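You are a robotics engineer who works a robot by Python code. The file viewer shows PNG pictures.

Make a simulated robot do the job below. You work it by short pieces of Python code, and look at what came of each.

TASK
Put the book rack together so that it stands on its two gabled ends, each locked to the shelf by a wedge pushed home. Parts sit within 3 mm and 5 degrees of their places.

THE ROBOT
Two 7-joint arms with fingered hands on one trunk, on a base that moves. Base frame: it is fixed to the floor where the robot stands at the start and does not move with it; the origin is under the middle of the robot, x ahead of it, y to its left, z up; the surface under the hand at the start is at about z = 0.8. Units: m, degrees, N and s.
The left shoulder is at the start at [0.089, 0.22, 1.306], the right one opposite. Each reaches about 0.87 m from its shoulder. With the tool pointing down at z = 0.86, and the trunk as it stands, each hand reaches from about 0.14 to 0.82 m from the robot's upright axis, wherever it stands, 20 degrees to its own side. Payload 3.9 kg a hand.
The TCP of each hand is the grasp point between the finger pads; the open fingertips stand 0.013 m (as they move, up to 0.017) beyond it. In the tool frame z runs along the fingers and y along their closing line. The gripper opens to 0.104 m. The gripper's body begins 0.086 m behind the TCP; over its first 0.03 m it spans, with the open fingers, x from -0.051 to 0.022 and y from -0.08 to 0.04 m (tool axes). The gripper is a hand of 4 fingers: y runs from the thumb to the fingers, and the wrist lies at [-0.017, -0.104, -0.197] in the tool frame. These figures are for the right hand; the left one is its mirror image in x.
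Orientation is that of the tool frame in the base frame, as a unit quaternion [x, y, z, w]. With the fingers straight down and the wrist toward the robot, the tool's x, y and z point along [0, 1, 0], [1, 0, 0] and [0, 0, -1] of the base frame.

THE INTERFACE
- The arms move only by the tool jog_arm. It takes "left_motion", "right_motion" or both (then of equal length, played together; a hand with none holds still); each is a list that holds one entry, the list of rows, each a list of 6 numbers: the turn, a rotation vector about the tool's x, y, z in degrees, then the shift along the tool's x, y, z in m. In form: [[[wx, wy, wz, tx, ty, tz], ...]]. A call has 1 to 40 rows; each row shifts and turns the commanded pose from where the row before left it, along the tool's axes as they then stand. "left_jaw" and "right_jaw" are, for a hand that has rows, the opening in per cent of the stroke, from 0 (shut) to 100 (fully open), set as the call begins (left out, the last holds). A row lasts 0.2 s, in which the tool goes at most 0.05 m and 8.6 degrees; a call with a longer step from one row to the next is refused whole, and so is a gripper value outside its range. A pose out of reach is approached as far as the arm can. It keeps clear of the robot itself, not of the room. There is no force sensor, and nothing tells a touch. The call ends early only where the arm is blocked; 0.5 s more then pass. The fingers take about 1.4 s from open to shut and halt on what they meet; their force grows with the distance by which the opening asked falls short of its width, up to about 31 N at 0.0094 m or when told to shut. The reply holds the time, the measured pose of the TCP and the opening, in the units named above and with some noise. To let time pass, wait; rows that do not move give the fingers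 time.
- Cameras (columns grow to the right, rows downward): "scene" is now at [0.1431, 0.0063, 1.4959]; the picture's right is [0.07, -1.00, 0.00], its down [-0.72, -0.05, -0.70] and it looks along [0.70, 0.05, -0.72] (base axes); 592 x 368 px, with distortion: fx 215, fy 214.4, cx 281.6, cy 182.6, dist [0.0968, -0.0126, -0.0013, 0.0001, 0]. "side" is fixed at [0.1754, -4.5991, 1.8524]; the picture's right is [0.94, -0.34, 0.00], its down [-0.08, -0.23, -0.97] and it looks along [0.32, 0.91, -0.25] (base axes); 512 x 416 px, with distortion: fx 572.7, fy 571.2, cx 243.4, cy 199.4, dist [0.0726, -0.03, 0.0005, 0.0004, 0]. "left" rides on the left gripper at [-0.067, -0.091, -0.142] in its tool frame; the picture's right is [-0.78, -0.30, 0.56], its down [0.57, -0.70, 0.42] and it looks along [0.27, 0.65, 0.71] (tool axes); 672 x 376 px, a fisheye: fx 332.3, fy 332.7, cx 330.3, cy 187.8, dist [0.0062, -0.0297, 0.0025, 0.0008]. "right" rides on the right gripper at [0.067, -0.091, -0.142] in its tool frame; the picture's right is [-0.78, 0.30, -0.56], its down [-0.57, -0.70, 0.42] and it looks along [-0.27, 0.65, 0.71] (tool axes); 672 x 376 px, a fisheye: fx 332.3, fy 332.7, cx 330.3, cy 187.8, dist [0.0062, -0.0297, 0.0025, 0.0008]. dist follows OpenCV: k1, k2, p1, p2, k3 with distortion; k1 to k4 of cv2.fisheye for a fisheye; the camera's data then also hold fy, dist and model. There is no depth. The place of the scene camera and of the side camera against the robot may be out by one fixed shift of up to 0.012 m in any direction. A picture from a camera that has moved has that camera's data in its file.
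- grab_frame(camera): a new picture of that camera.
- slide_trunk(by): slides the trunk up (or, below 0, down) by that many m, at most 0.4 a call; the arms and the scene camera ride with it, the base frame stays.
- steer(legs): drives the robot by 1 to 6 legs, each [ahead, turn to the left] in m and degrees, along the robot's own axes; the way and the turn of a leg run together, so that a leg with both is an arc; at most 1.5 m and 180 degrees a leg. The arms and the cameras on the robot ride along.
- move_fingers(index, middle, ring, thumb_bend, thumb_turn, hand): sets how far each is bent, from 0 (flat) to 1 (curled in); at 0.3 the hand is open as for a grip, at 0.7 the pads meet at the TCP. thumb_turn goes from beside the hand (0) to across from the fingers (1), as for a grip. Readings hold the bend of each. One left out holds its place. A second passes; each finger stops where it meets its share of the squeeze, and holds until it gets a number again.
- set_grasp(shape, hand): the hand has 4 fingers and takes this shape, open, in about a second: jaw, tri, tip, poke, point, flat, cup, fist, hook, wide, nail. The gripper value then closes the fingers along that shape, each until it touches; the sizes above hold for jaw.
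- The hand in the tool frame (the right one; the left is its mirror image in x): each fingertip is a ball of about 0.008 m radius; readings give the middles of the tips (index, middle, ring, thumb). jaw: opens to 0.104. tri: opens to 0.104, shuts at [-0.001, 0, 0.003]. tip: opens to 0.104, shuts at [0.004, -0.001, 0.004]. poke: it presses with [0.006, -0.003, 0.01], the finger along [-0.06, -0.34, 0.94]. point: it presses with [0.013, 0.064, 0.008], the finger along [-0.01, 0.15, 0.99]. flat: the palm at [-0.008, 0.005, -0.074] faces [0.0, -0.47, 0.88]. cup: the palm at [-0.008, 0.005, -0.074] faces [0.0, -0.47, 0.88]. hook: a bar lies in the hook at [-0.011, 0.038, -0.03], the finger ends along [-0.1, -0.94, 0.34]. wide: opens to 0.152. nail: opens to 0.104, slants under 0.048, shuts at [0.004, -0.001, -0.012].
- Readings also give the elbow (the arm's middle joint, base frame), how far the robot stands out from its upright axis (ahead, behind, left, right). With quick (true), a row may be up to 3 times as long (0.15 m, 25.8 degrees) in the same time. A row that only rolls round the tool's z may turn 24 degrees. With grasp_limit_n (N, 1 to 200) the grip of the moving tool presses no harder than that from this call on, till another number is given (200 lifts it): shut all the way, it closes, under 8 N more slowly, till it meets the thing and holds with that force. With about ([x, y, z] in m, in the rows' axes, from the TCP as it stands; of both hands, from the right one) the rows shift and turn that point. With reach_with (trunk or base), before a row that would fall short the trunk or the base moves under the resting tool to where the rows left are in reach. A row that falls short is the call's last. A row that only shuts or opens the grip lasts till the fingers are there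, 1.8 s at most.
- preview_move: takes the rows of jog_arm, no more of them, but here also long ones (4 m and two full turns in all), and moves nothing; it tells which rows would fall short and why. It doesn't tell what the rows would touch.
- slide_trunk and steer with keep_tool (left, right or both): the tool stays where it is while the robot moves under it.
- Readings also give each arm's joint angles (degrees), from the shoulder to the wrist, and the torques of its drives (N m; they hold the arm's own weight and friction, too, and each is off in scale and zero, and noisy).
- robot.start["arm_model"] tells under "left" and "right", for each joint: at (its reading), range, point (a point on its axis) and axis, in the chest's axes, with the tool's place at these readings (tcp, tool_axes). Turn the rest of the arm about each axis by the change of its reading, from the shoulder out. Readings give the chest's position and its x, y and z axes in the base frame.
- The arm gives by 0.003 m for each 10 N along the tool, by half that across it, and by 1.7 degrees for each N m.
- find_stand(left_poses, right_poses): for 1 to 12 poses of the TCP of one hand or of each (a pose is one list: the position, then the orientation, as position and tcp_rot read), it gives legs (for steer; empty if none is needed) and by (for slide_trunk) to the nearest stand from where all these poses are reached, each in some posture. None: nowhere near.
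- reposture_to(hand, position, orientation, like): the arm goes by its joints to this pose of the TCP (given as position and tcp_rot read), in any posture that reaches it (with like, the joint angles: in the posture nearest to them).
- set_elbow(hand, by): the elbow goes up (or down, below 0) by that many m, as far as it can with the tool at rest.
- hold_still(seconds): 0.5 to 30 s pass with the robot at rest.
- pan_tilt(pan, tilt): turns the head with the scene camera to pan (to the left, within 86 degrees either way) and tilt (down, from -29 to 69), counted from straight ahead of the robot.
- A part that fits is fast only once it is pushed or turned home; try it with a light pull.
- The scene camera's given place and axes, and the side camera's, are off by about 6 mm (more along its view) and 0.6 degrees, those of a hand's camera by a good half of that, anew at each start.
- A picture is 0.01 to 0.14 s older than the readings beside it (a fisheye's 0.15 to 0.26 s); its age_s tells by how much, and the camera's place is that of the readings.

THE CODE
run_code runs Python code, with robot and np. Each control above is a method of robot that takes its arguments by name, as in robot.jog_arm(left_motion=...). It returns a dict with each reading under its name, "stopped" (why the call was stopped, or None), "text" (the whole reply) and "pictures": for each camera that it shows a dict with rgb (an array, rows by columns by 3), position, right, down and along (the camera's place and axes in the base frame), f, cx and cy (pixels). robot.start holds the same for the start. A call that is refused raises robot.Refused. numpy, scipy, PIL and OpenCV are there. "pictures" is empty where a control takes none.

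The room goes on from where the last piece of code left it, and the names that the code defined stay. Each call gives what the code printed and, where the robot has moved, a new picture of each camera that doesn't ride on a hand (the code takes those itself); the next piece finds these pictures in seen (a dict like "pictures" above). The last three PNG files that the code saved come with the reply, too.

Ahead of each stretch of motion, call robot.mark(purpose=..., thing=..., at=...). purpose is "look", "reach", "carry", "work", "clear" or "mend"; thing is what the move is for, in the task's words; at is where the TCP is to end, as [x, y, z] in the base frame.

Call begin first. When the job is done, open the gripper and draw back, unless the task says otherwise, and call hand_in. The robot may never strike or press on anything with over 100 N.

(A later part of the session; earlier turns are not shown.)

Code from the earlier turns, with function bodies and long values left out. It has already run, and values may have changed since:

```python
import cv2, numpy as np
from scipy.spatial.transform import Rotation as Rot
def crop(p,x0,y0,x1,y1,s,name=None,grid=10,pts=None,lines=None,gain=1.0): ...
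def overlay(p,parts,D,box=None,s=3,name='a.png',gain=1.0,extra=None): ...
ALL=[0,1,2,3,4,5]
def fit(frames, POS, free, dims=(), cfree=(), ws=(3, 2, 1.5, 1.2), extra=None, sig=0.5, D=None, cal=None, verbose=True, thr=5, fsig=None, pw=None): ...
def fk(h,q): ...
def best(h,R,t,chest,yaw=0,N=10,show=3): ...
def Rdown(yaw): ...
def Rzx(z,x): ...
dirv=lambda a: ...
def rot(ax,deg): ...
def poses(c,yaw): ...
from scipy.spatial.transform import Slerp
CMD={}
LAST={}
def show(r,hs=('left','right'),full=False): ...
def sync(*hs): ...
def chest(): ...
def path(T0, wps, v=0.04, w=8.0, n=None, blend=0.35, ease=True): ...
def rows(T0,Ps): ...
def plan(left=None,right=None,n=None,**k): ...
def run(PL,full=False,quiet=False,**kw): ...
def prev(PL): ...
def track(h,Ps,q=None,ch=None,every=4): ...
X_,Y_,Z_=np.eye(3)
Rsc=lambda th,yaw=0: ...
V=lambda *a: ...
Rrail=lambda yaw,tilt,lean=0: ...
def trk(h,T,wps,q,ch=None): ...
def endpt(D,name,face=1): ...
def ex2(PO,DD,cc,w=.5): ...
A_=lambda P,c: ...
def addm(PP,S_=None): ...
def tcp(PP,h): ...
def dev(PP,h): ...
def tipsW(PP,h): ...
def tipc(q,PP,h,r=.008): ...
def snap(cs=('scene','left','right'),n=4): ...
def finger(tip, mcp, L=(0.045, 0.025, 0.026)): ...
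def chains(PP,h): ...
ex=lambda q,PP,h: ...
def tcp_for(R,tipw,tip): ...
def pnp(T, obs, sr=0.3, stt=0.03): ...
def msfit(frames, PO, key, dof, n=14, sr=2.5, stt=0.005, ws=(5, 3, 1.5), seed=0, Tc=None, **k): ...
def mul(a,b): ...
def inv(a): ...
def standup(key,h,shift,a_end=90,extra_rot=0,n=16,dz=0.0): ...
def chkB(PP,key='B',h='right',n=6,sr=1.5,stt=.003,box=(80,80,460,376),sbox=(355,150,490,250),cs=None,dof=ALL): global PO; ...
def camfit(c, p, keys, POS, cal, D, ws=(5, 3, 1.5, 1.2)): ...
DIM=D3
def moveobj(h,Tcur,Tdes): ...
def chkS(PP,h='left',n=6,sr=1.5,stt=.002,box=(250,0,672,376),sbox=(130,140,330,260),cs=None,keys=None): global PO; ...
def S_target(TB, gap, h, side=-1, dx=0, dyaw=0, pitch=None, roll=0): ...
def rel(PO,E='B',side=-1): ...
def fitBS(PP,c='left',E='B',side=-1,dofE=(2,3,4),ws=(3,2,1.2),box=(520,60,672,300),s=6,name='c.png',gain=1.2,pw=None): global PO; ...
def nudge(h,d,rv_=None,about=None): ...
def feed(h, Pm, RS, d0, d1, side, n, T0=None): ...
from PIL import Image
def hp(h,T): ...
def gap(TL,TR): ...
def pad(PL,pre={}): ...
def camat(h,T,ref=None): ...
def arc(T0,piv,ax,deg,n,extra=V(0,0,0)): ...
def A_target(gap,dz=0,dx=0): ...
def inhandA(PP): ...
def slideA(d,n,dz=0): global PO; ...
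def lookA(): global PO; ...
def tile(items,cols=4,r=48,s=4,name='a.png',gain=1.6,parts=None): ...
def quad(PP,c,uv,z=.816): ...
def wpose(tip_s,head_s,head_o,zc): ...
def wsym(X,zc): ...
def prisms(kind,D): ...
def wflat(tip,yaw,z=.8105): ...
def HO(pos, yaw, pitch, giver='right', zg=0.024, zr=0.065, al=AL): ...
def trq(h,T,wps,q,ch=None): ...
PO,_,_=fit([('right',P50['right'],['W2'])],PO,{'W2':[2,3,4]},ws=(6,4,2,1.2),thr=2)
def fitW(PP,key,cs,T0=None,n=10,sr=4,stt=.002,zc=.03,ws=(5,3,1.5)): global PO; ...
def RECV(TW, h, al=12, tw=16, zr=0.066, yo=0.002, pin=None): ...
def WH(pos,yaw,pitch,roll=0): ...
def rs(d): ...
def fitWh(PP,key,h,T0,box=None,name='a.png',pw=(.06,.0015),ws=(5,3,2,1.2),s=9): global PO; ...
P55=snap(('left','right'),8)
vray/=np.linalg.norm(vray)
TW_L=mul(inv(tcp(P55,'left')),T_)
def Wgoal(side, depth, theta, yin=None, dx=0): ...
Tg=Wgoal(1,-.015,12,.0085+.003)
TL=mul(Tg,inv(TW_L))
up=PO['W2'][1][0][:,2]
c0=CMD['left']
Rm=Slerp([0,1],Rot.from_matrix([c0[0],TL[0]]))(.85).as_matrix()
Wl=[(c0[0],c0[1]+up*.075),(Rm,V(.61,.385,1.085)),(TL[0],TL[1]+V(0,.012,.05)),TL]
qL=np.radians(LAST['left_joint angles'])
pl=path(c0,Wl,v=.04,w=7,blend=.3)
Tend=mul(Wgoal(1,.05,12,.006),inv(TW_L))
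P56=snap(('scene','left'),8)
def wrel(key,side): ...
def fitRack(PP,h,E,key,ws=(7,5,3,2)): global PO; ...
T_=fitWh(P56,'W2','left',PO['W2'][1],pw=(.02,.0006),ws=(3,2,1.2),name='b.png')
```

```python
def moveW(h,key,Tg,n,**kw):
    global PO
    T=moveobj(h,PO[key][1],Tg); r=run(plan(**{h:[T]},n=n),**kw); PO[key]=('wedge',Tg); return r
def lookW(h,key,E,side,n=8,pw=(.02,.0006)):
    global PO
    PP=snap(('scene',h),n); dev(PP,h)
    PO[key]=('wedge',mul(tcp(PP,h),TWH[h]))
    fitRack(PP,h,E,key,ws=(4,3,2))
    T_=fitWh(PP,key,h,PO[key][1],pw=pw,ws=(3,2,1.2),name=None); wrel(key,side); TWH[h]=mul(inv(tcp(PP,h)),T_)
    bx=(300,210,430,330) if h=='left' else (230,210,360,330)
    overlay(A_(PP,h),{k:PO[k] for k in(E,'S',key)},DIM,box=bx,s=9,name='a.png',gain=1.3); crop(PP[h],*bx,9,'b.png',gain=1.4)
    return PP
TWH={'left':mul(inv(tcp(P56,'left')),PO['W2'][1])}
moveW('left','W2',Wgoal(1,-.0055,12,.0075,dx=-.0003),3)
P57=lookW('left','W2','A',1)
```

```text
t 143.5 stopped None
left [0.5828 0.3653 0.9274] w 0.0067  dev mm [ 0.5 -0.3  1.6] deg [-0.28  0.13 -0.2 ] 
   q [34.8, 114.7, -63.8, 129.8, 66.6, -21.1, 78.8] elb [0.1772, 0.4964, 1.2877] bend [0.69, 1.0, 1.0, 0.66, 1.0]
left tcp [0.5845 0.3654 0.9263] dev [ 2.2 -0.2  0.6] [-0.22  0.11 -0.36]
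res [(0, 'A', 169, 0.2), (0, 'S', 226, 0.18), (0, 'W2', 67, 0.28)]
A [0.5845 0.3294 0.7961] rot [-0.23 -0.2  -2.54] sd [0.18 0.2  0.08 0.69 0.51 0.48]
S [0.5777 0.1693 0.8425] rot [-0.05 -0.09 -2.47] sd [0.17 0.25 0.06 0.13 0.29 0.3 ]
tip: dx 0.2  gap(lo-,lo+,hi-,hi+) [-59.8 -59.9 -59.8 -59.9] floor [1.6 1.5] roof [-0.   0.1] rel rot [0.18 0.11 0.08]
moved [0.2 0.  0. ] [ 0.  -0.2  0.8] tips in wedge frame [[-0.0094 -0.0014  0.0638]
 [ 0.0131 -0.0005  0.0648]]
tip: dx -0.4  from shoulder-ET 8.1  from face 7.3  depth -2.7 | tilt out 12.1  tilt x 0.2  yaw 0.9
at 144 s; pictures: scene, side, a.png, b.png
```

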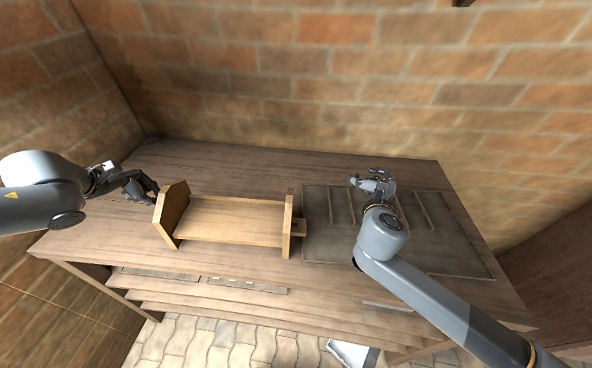

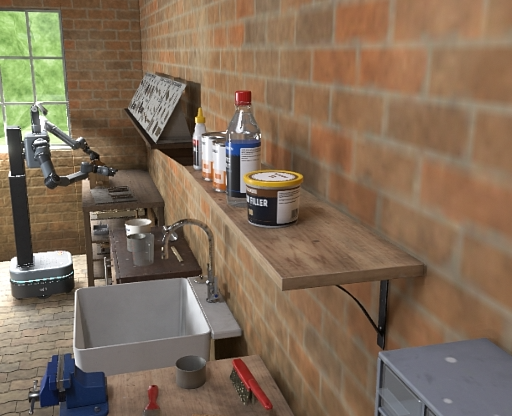

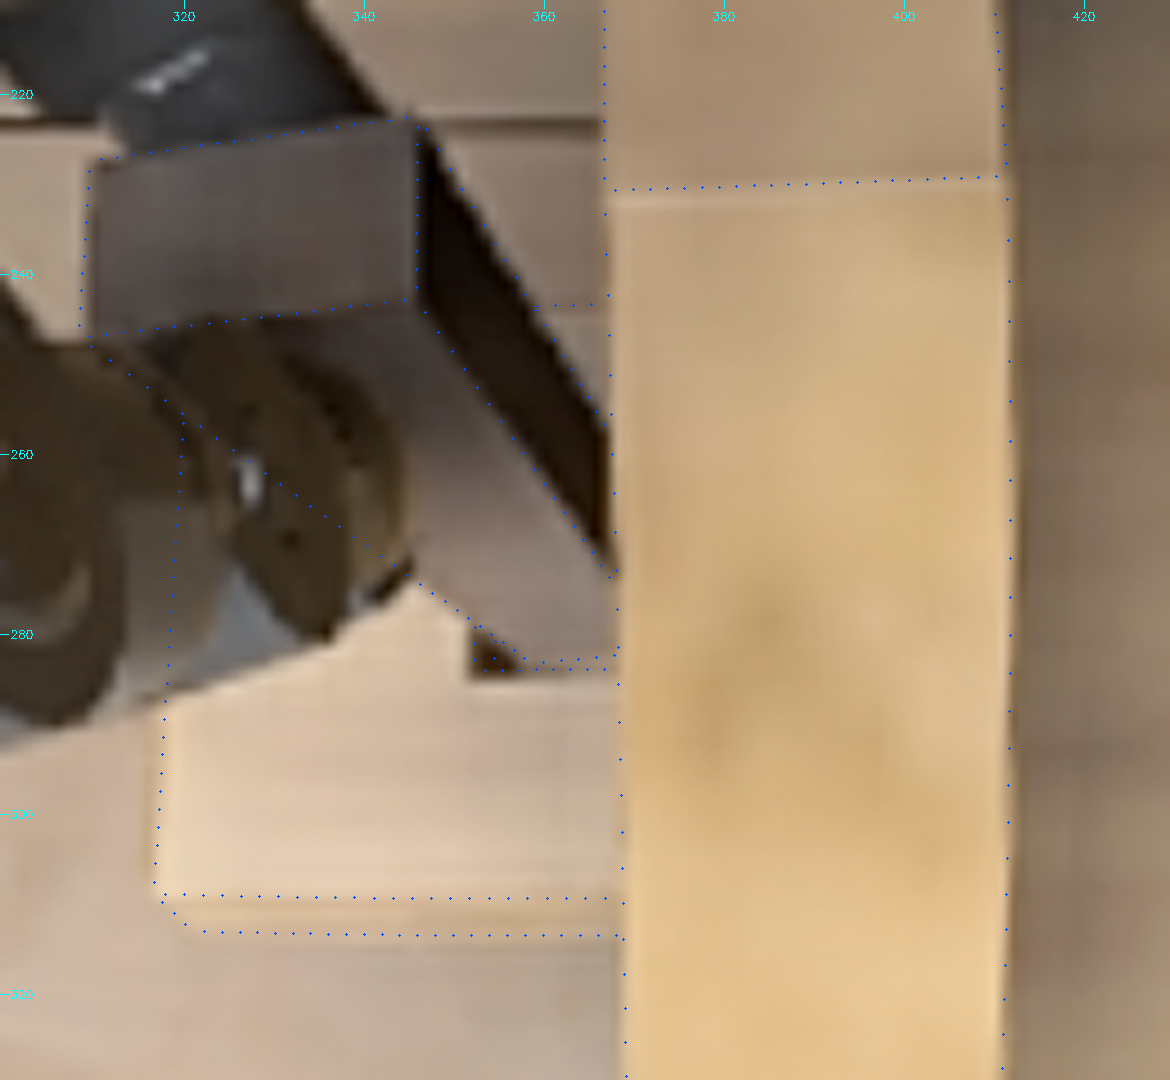

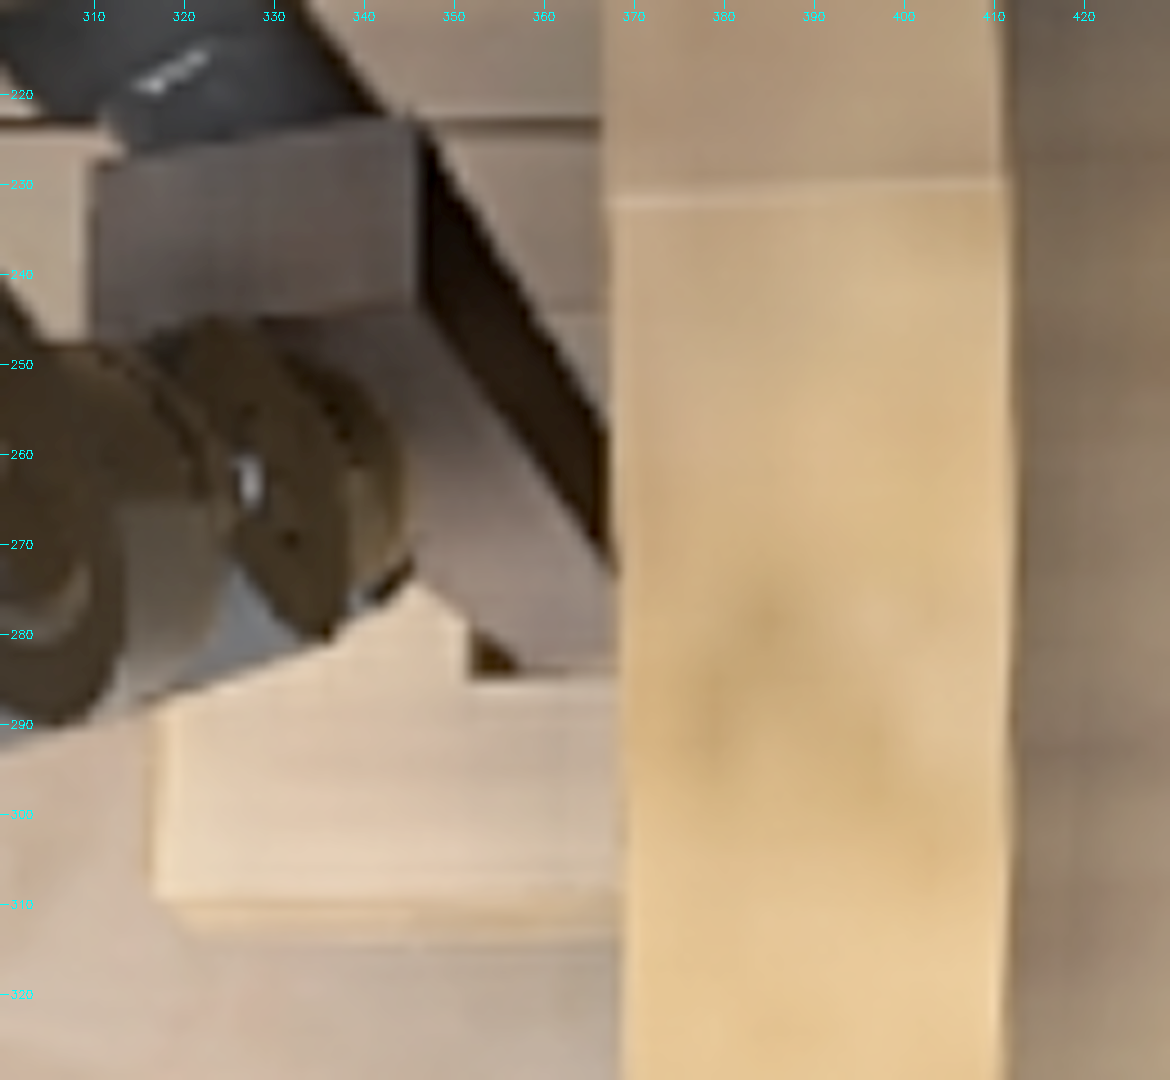

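```python
robot.mark(purpose='work',thing='wedge',at=[.585,.348,.876])
moveW('left','W2',Wgoal(1,.010,11,.0075,dx=-.0005),3,full=True)
P58=lookW('left','W2','A',1)
```

```text
t 144.7 stopped None
left [0.5834 0.3633 0.9137] w 0.0067  dev mm [ 1.3 -0.5  0.3] deg [-0.02  0.31 -0.11] 
   q [33.5, 113.0, -64.8, 129.2, 59.1, -20.7, 83.2] elb [0.1817, 0.4973, 1.2791] bend [0.69, 1.0, 1.0, 0.66, 1.0]
   tips [[-0.0071, 0.0084, 0.0042], [0.0106, -0.0022, -0.0574], [0.0307, -0.0047, -0.064], [0.0003, -0.0128, 0.0026]] 
   tau [6.77, 10.5, 6.04, -0.07, -0.95, 0.54, -0.23]
left tcp [0.5837 0.3639 0.9154] dev [1.6 0.1 1.9] [-0.04  0.21 -0.17]
res [(0, 'A', 175, 0.23), (0, 'S', 201, 0.2), (0, 'W2', 49, 0.24)]
A [0.585  0.3296 0.7993] rot [-0.28 -0.22 -2.2 ] sd [0.18 0.15 0.09 0.6  0.54 0.39]
S [0.5788 0.1699 0.8461] rot [-0.13 -0.28 -2.08] sd [0.17 0.25 0.07 0.14 0.35 0.3 ]
tip: dx -0.3  gap(lo-,lo+,hi-,hi+) [-60.2 -60.3 -60.2 -60.3] floor [1.6 1.7] roof [-0.  -0.1] rel rot [ 0.15 -0.06  0.13]
moved [ 0.   0.2 -0. ] [0.1 0.  0.4] tips in wedge frame [[-0.0095 -0.0013  0.0638]
 [ 0.013  -0.0006  0.0648]]
tip: dx -1.1  from shoulder-ET 7.2  from face 6.8  depth 12.0 | tilt out 10.9  tilt x 0.3  yaw 0.2
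at 145 s; pictures: scene, side, a.png, b.png
```

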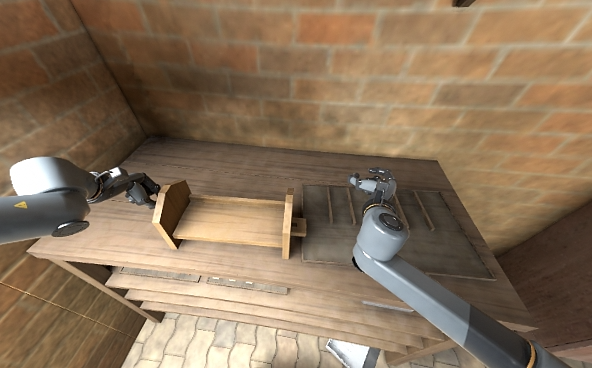

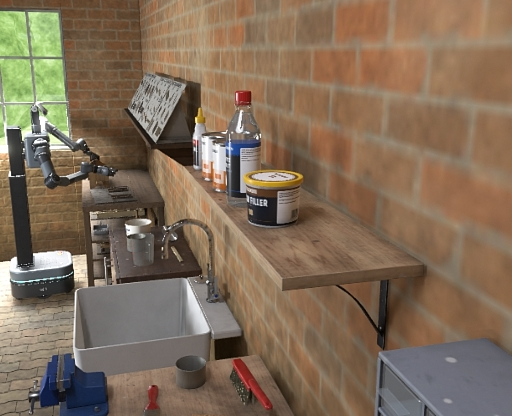

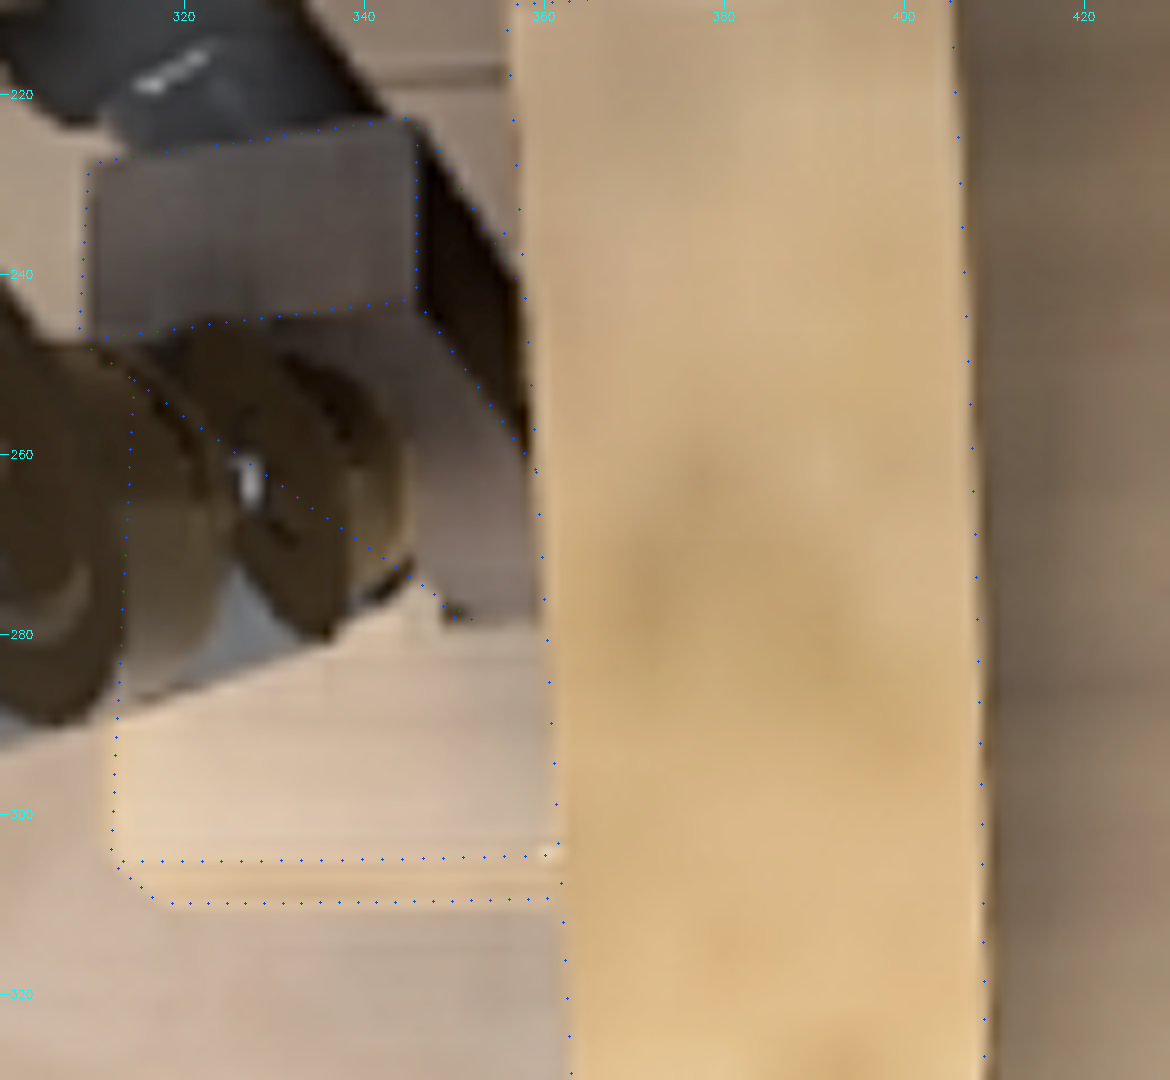

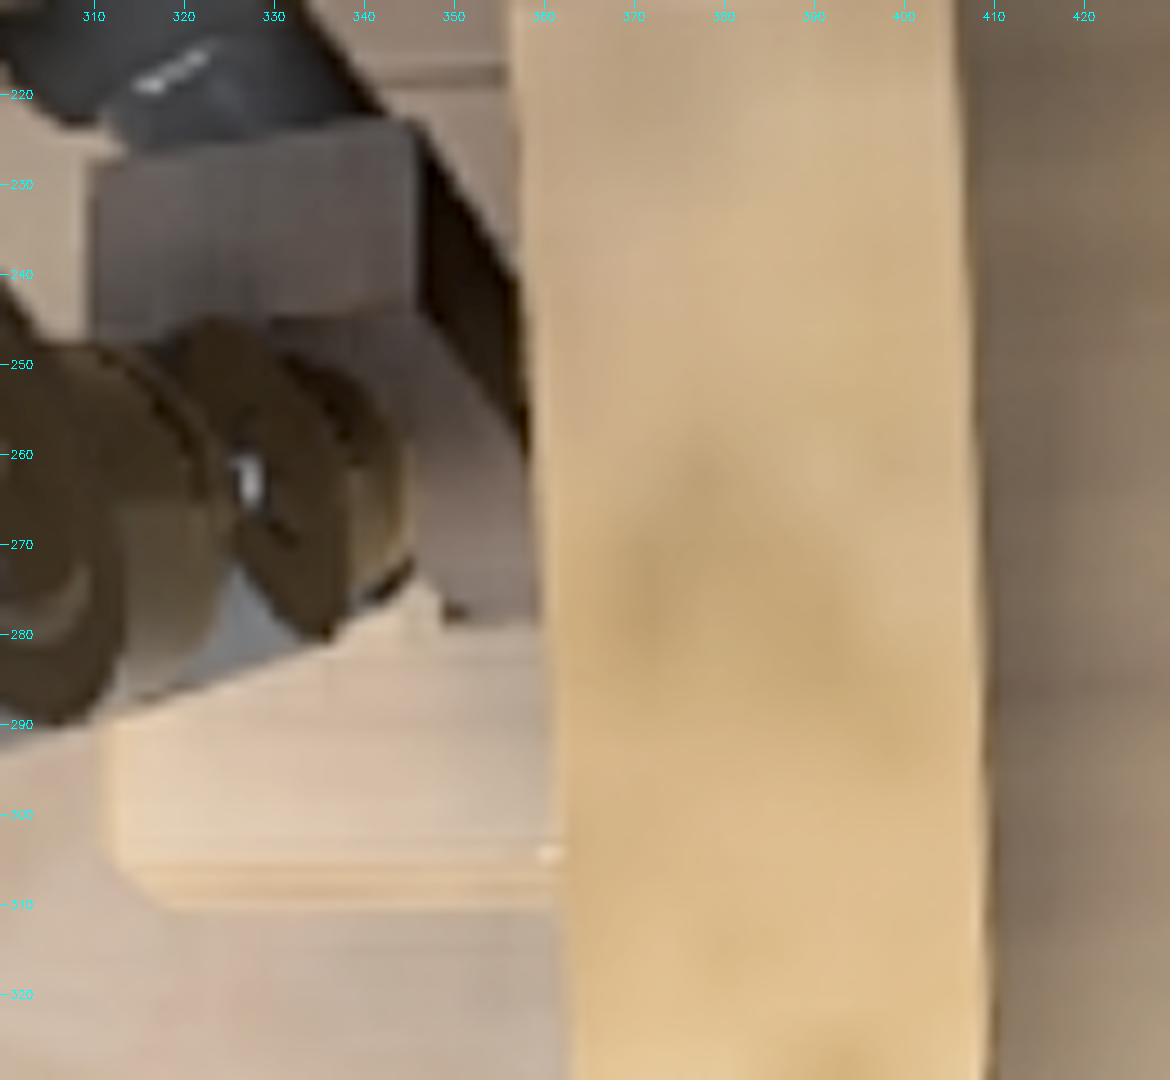

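```python
def feedW(h,key,side,wp,dx=-.0005):
    Th=TWH[h]; pl=V(0,-.001*side,.064); pt=Th[0]@pl+Th[1]; Tm=mul(PO[key][1],inv(Th)); out=[]
    for d,th,yin,thh in wp:
        R,t=Wgoal(side,d,th,yin,dx); Rh=Wgoal(side,d,thh,yin,dx)[0]@Th[0].T
        out.append(mul(mul((Rh,R@pl+t-Rh@pt),inv(Tm)),CMD[h]))
    return out
wp=[(.016,10,.0072,10),(.022,8.8,.0068,9),(.029,7,.0062,9.5),(.036,5.4,.0059,10.5),(.042,4.4,.0057,11.5),(.045,4,.0056,12)]
pl=feedW('left','W2',1,wp); print(np.array([p[1] for p in pl]).round(4))
r=run({'left':pl},full=True)
P59=snap(('scene','left'),8); dev(P59,'left')
PO['W2']=('wedge',Wgoal(1,.045,4,.0056,-.0005))
fitRack(P59,'left','A','W2',ws=(4,3,2))
overlay(A_(P59,'left'),{k:PO[k] for k in('A','S','W2')},DIM,box=(270,190,420,330),s=8,name='a.png',gain=1.3); crop(P59['left'],270,190,420,330,8,'b.png',gain=1.4)
crop(P59['scene'],90,150,330,270,6,'c.png',gain=1.3)
```

```text
[[0.5823 0.3628 0.9096]
 [0.5823 0.3611 0.904 ]
 [0.5822 0.3585 0.8972]
 [0.5822 0.3564 0.8904]
 [0.5822 0.355  0.8844]
 [0.5822 0.3545 0.8814]]
t 146.1 stopped None
left [0.5835 0.3551 0.8846] w 0.0067  dev mm [1.3 0.6 3.2] deg [ 0.22 -0.1  -0.07] 
   q [30.2, 108.5, -66.8, 126.6, 45.4, -18.2, 93.2] elb [0.1911, 0.5025, 1.2579] bend [0.69, 1.0, 1.0, 0.66, 1.0]
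   tips [[-0.0071, 0.0084, 0.0042], [0.0106, -0.0022, -0.0574], [0.0307, -0.0047, -0.064], [0.0003, -0.0128, 0.0026]] 
   tau [6.53, 10.43, 5.38, 0.18, -0.72, 0.36, -0.21]
left tcp [0.5827 0.3553 0.8833] dev [0.5 0.8 1.9] [ 0.2  -0.02 -0.  ]
res [(0, 'A', 177, 0.25), (0, 'S', 193, 0.23), (0, 'W2', 3, 0.3)]
A [0.5851 0.3294 0.7979] rot [-0.28 -0.12 -2.29] sd [0.06 0.26 0.07 0.73 0.17 0.31]
S [0.5774 0.1706 0.8437] rot [-0.08 -0.49 -2.22] sd [0.15 0.25 0.07 0.14 0.42 0.27]
tip: dx -1.6  gap(lo-,lo+,hi-,hi+) [-61.  -61.1 -61.  -61. ] floor [0.7 1.1] roof [0.9 0.5] rel rot [ 0.2  -0.37  0.08]
at 146 s; pictures: scene, side, a.png, b.png, c.png
```

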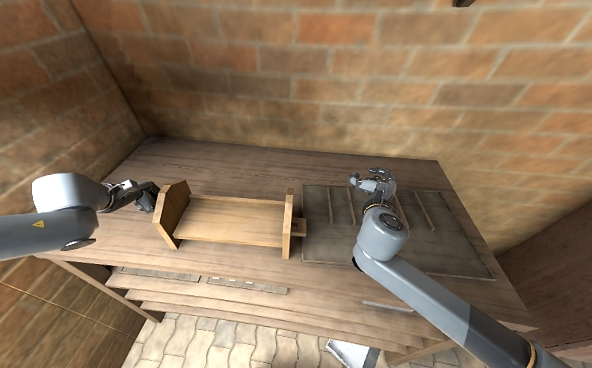

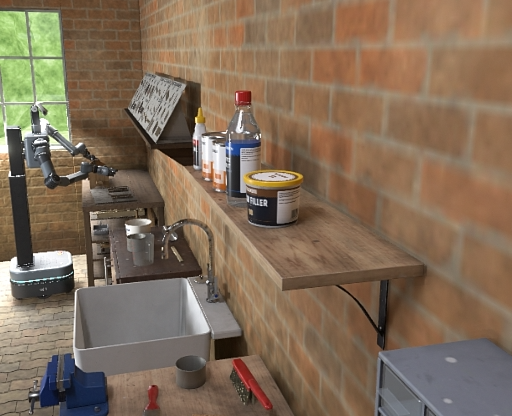

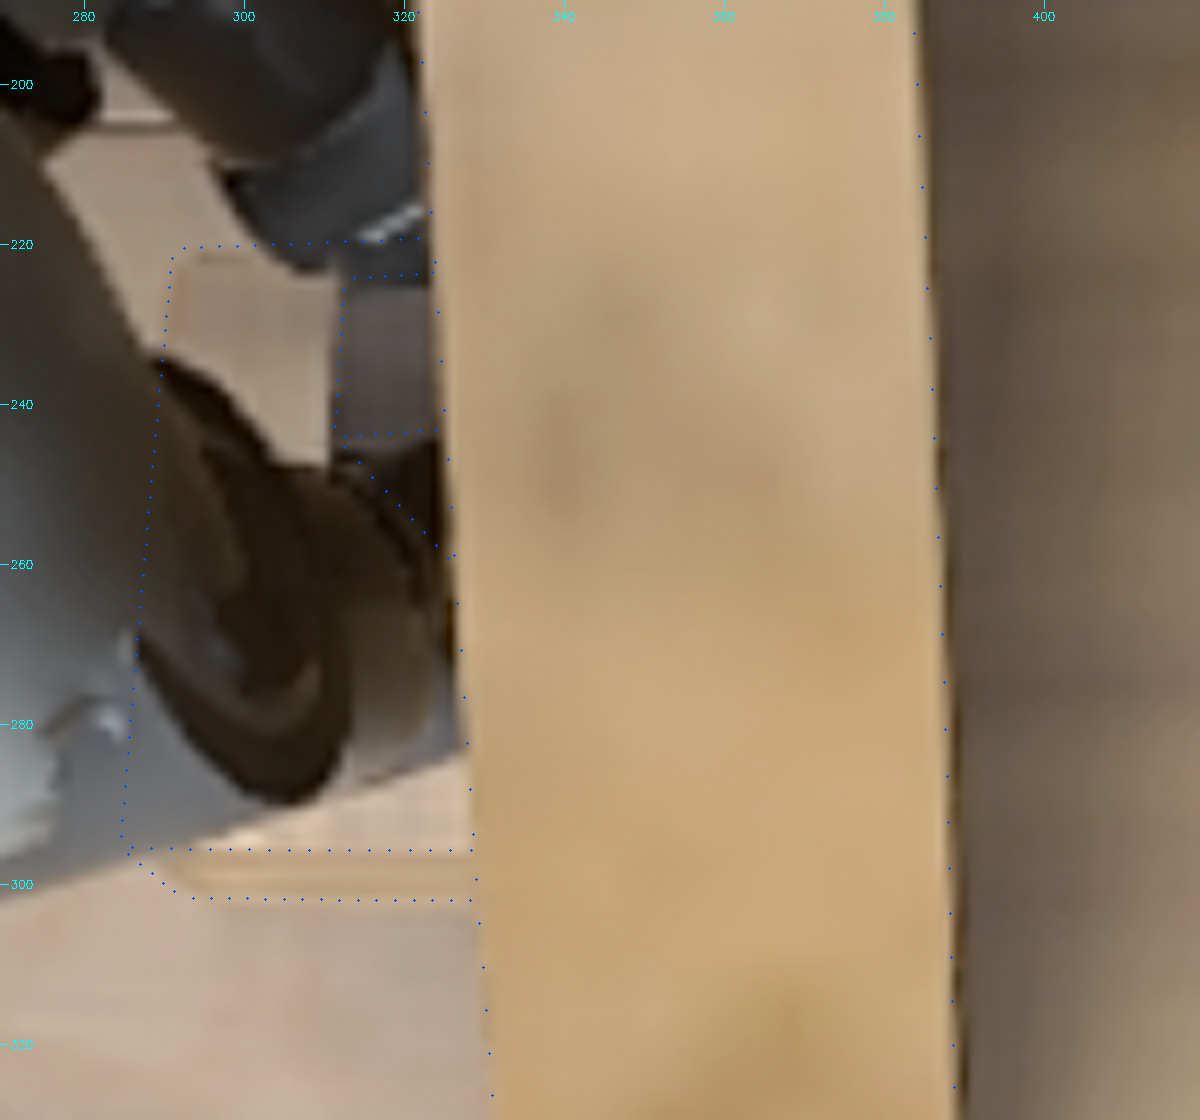

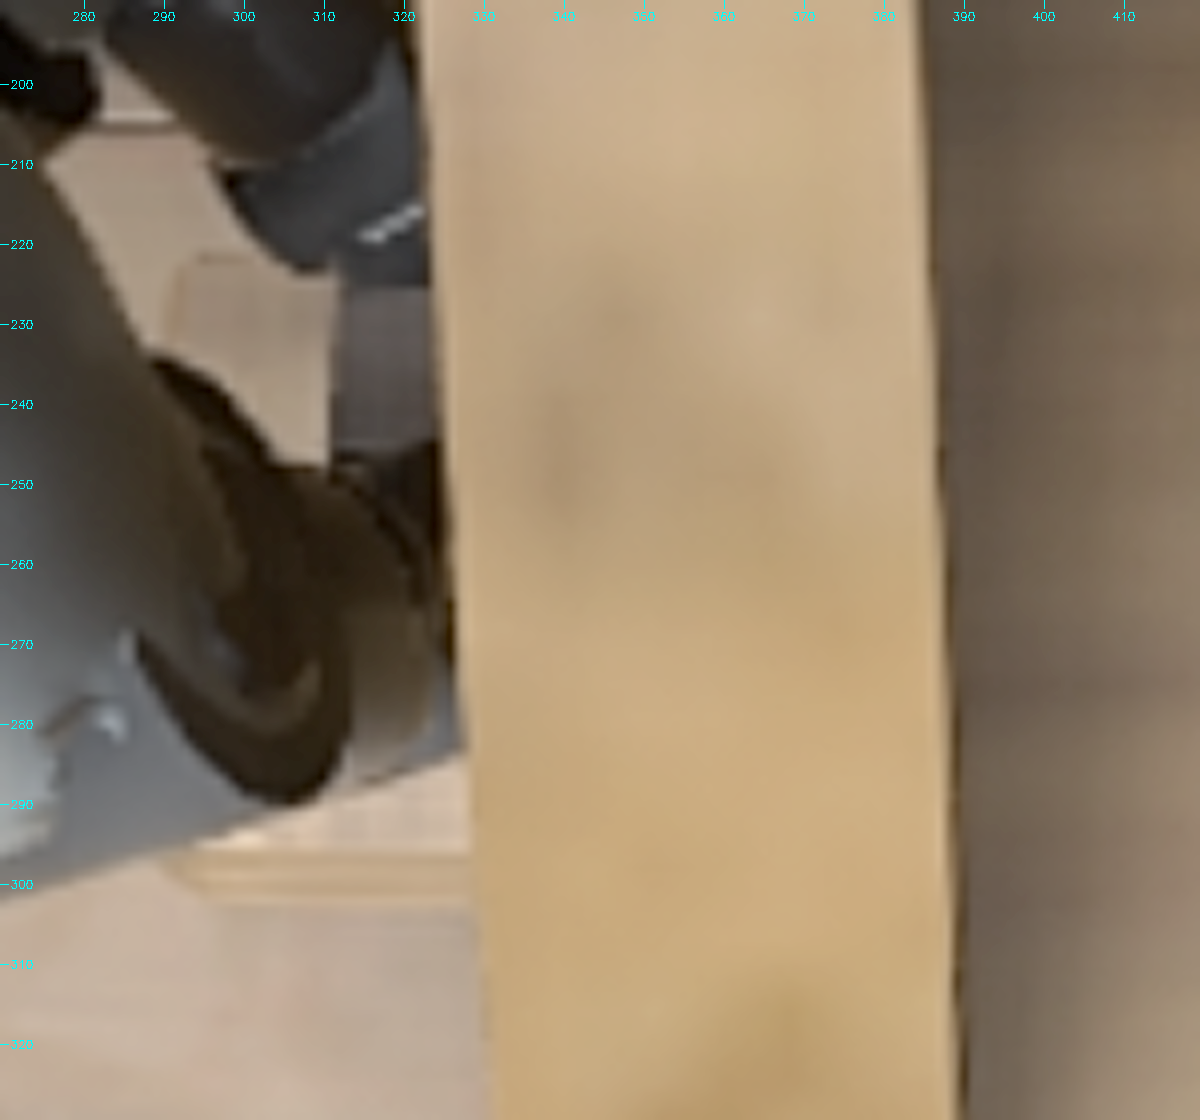

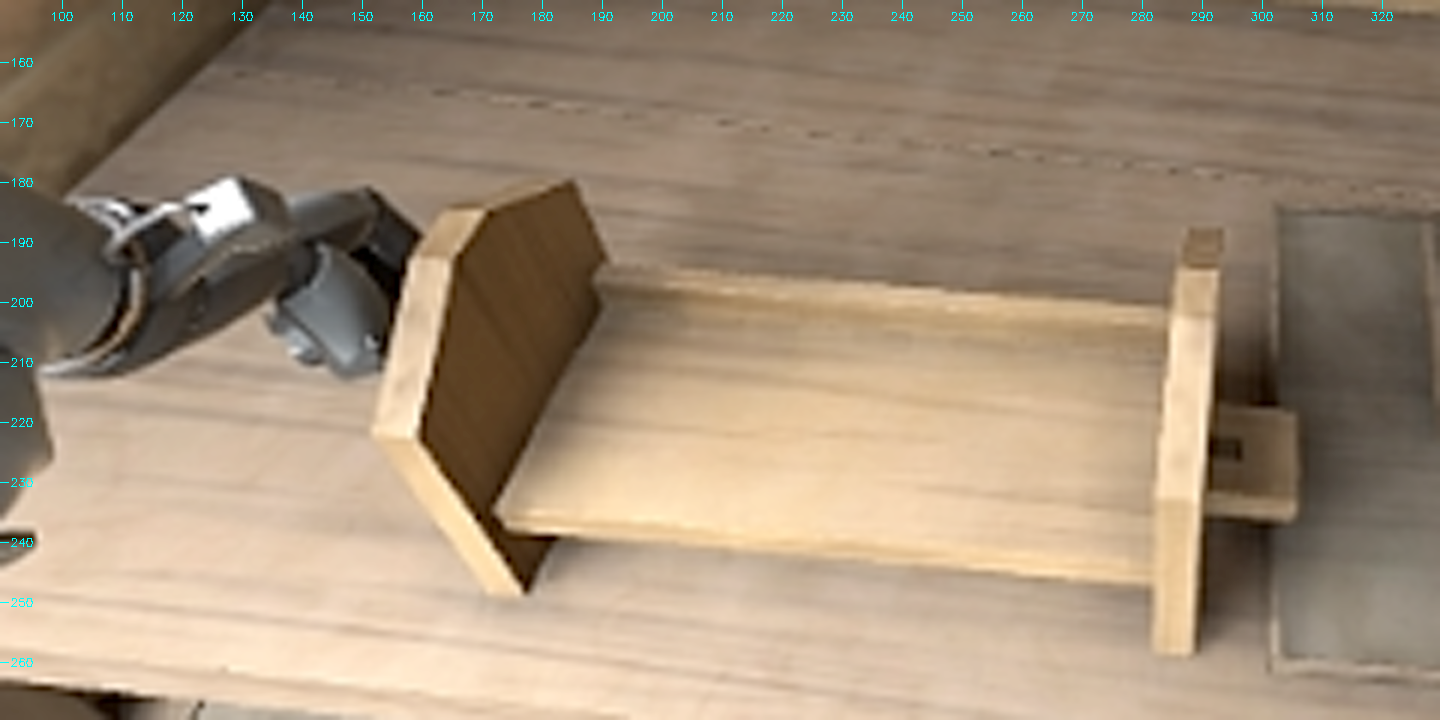

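```python
def handInEnd(PP,h,E):
    P_,_,_=fit([(h,PP[h],[E])],PO,{E:[3,4,5]},ws=(8,5,3,2),verbose=False)
    P_,_,_=fit([(h,PP[h],[E])],P_,{E:ALL},ws=(2,1.5,1.2),pw={E:(.004,.003)},verbose=False)
    R,t=P_[E][1]; p=(tcp(PP,h)[1]-t)@R; tp=((tipsW(PP,h)-t)@R)[[0,3]]
    print('tcp in end frame mm',(p*1e3).round(1),'cmd z %.1f'%(CMD[h][1][2]*1e3),'tips',(tp*1e3).round(1).tolist(),'end',t.round(4)); return P_[E][1]
handInEnd(P59,'left','A')
r=run(plan(left=[nudge('left',V(0,0,-.008))],n=3),full=True,left_jaw=0,grasp_limit_n=200)
P60=snap(('scene','left'),8); dev(P60,'left'); handInEnd(P60,'left','A')
crop(P60['left'],270,190,420,330,8,'b.png',gain=1.4)
```

```text
tcp in end frame mm [-1.5 25.4 86.3] cmd z 881.4 tips [[9.1, 20.7, 84.3], [-13.4, 20.1, 85.3]] end [0.5835 0.3294 0.7972]
t 147.1 stopped None
left [0.5829 0.3538 0.8774] w 0.004  dev mm [ 0.7 -0.7  4. ] deg [ 0.25 -0.22  0.12] 
   q [29.5, 107.6, -66.9, 125.8, 43.1, -17.9, 95.0] elb [0.1942, 0.5063, 1.2564] bend [0.7, 1.0, 1.0, 0.66, 1.0]
   tips [[-0.0068, 0.0082, 0.0036], [0.0104, -0.0023, -0.0572], [0.0307, -0.0047, -0.064], [0.002, -0.0103, 0.0027]] 
   tau [4.81, 9.92, 3.65, 0.3, -0.57, -0.36, -0.5]
left tcp [0.584  0.3548 0.8783] dev [1.9 0.3 4.9] [ 0.02 -0.18  0.06]
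tcp in end frame mm [-1.5 23.9 81. ] cmd z 873.4 tips [[8.7, 19.6, 79.6], [-11.7, 20.8, 79.0]] end [0.5849 0.3308 0.7973]
at 147 s; pictures: scene, side, b.png
```

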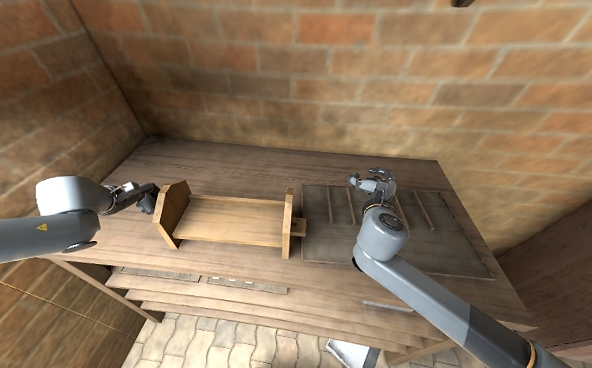

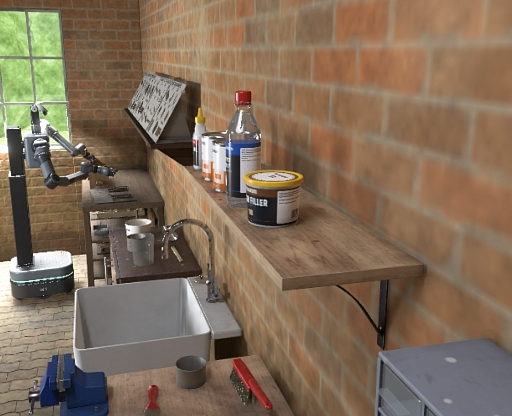

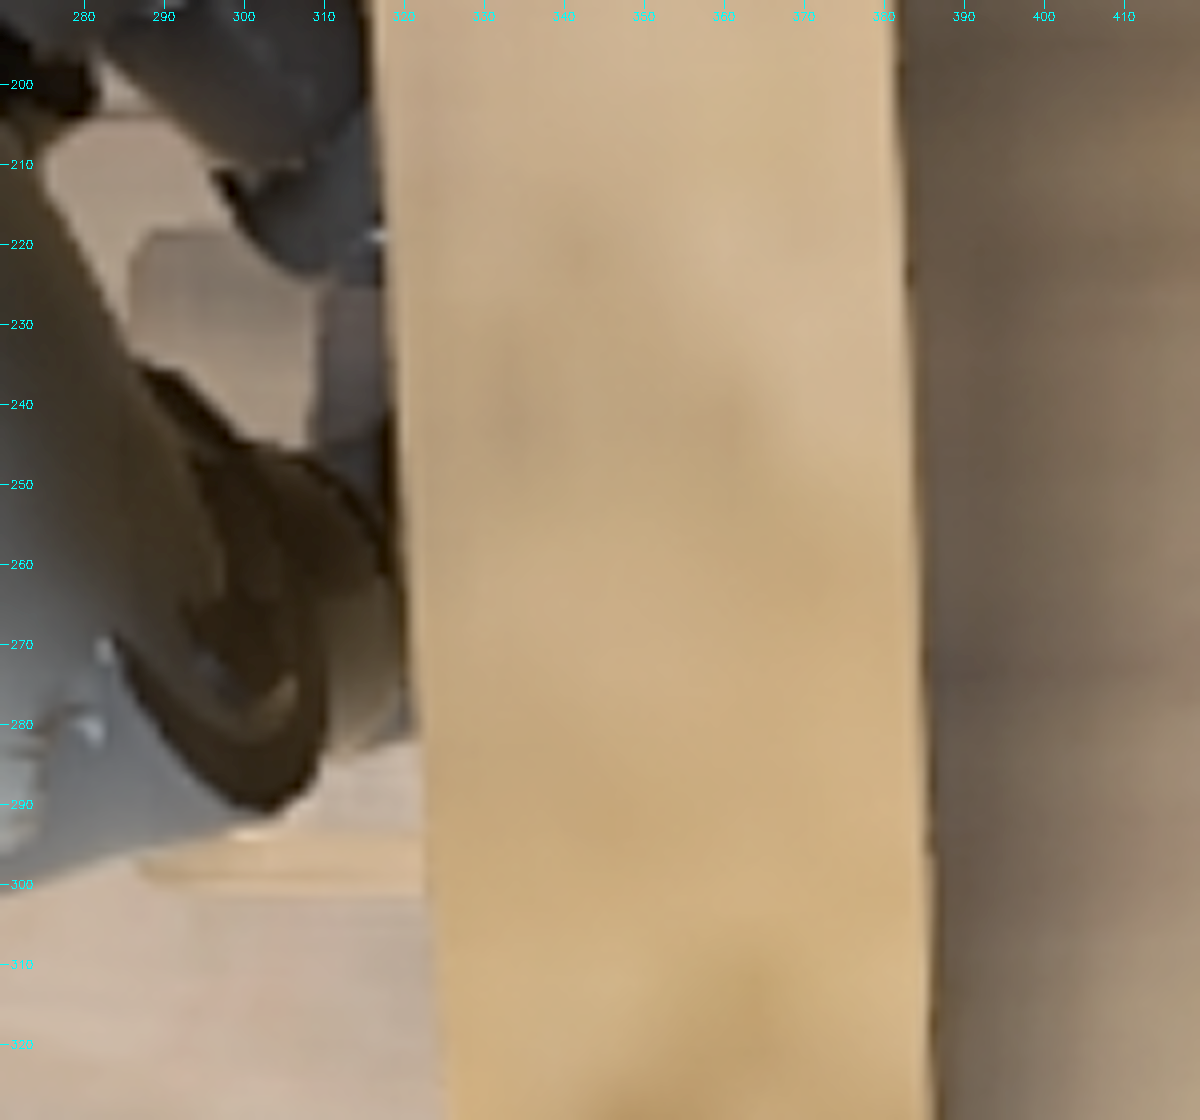

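```python
r=run(plan(left=[nudge('left',V(0,0,-.006))],n=3),full=True)
P61=snap(('scene','left'),8); dev(P61,'left'); handInEnd(P61,'left','A')
a=crop(P60['left'],270,190,350,320,8,None,gain=1.5); b=crop(P61['left'],270,190,350,320,8,None,gain=1.5); Image.fromarray(np.hstack([a,b])).save('a.png')
crop(P61['scene'],90,150,330,270,6,'c.png',gain=1.3)
```

```text
t 148.0 stopped None
left [0.5831 0.3535 0.875 ] w 0.004  dev mm [ 0.9 -1.   7.6] deg [ 0.19 -0.31  0.14] 
   q [29.0, 106.9, -66.9, 125.2, 41.7, -17.6, 96.0] elb [0.1954, 0.5027, 1.2477] bend [0.7, 1.0, 1.0, 0.66, 1.0]
   tips [[-0.0068, 0.0082, 0.0036], [0.0104, -0.0023, -0.0572], [0.0307, -0.0047, -0.064], [0.002, -0.0103, 0.0027]] 
   tau [3.41, 8.37, 2.2, 0.58, -0.4, -0.68, -0.59]
left tcp [0.5844 0.3539 0.8744] dev [ 2.2 -0.6  7. ] [ 0.18 -0.29  0.11]
tcp in end frame mm [-1.  23.5 76.3] cmd z 867.4 tips [[9.3, 19.2, 74.8], [-11.1, 20.4, 74.2]] end [0.5848 0.3308 0.798 ]
at 148 s; pictures: scene, side, a.png, c.png
```

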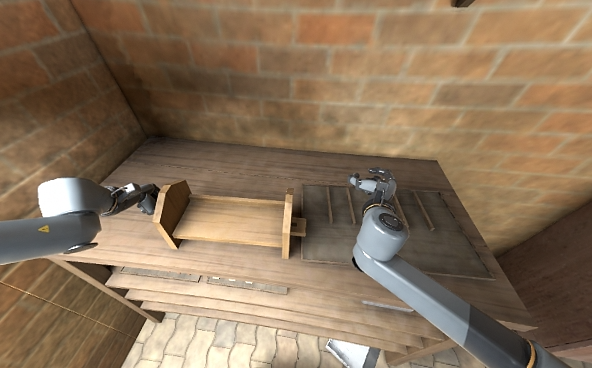

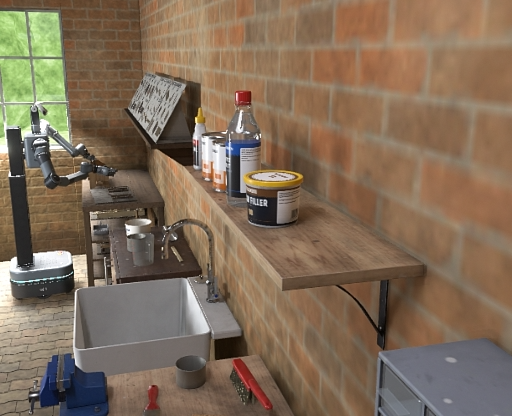

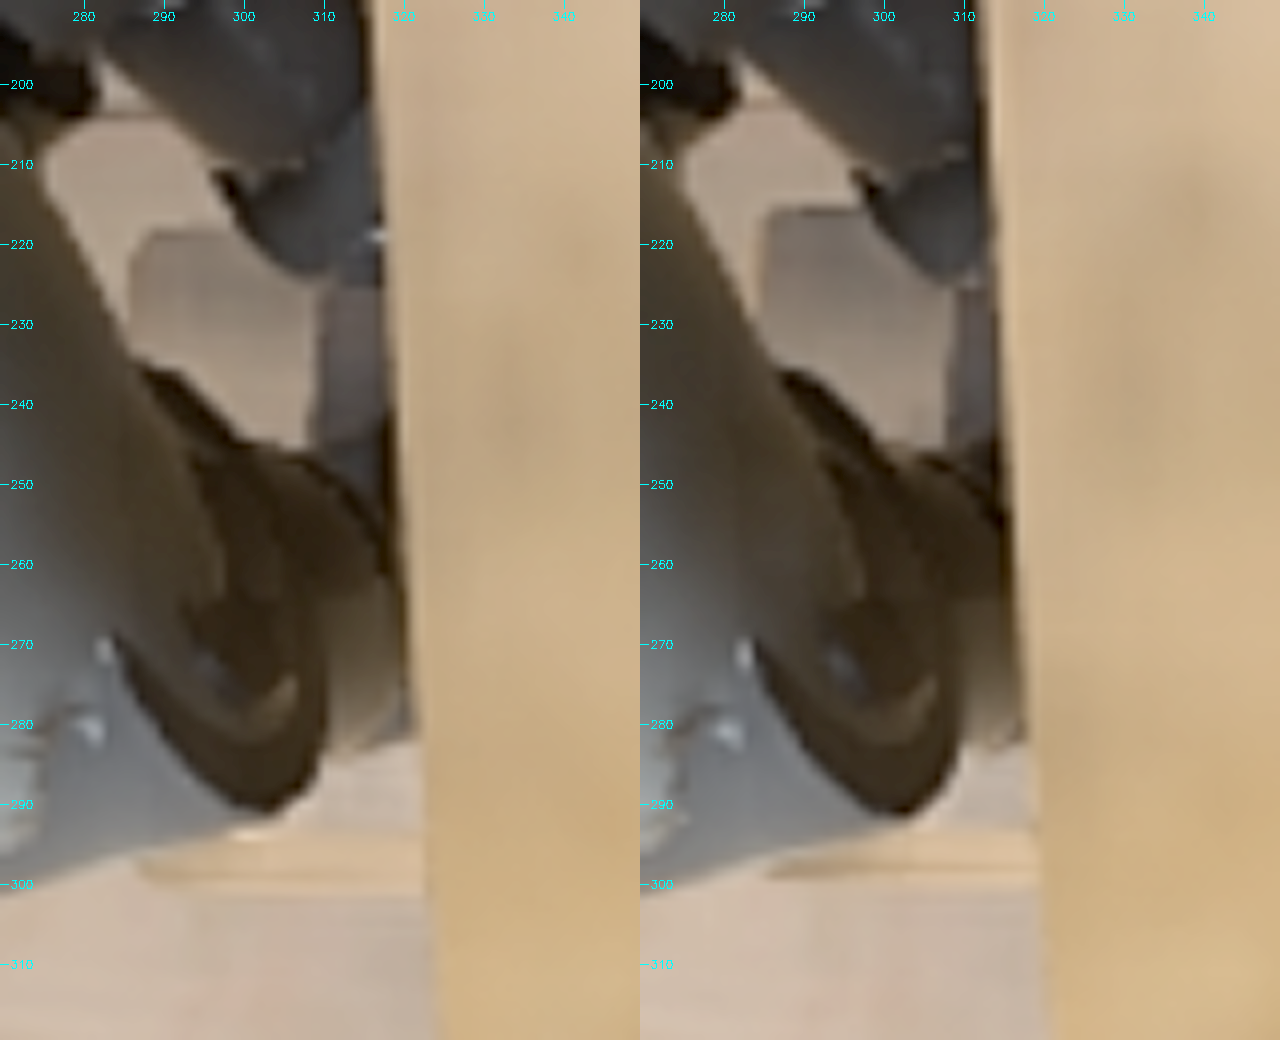

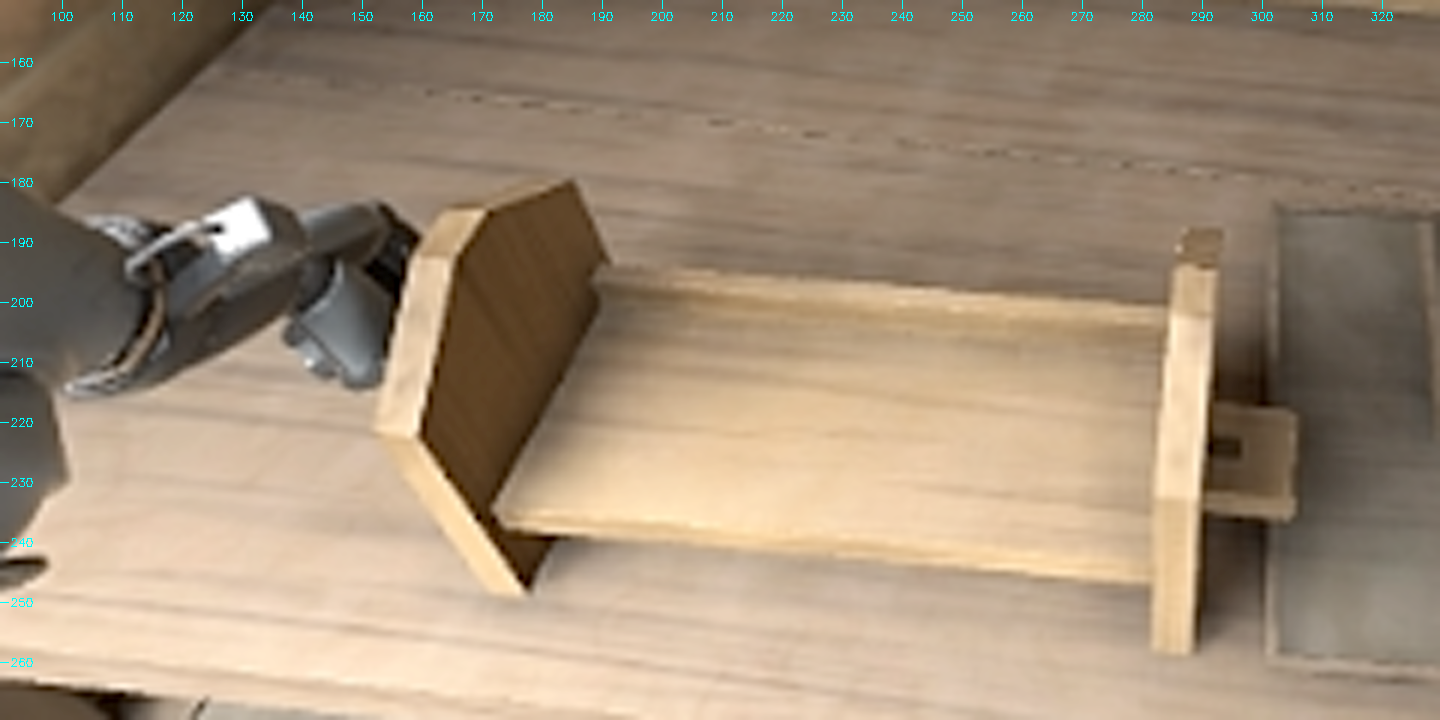

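```python
r=run(plan(left=[nudge('left',V(0,0,-.005))],n=2),full=True)
P62=snap(('scene','left'),8); dev(P62,'left'); handInEnd(P62,'left','A')
a=crop(P61['left'],270,190,350,320,8,None,gain=1.5); b=crop(P62['left'],270,190,350,320,8,None,gain=1.5); Image.fromarray(np.hstack([a,b])).save('a.png')
crop(P62['scene'],90,150,330,270,6,'c.png',gain=1.3)
```

```text
t 148.8 stopped None
left [0.5829 0.3533 0.8749] w 0.0043  dev mm [ 0.7 -1.2 12.5] deg [-0.05 -0.45  0.1 ] 
   q [28.7, 106.8, -66.9, 125.0, 40.9, -17.3, 96.5] elb [0.1944, 0.5033, 1.252] bend [0.7, 1.0, 1.0, 0.67, 1.0]
   tips [[-0.0068, 0.0082, 0.0036], [0.0111, -0.002, -0.0574], [0.0307, -0.0047, -0.064], [0.002, -0.0103, 0.0027]] 
   tau [-0.83, 6.39, -2.31, 0.8, -0.11, -1.73, -0.96]
left tcp [0.5842 0.3541 0.8733] dev [ 2.  -0.4 10.9] [-0.02 -0.53  0.08]
tcp in end frame mm [-1.3 23.8 76.1] cmd z 862.4 tips [[9.0, 19.5, 74.7], [-11.5, 20.7, 74.0]] end [0.5849 0.3302 0.7972]
at 149 s; pictures: scene, side, a.png, c.png
```

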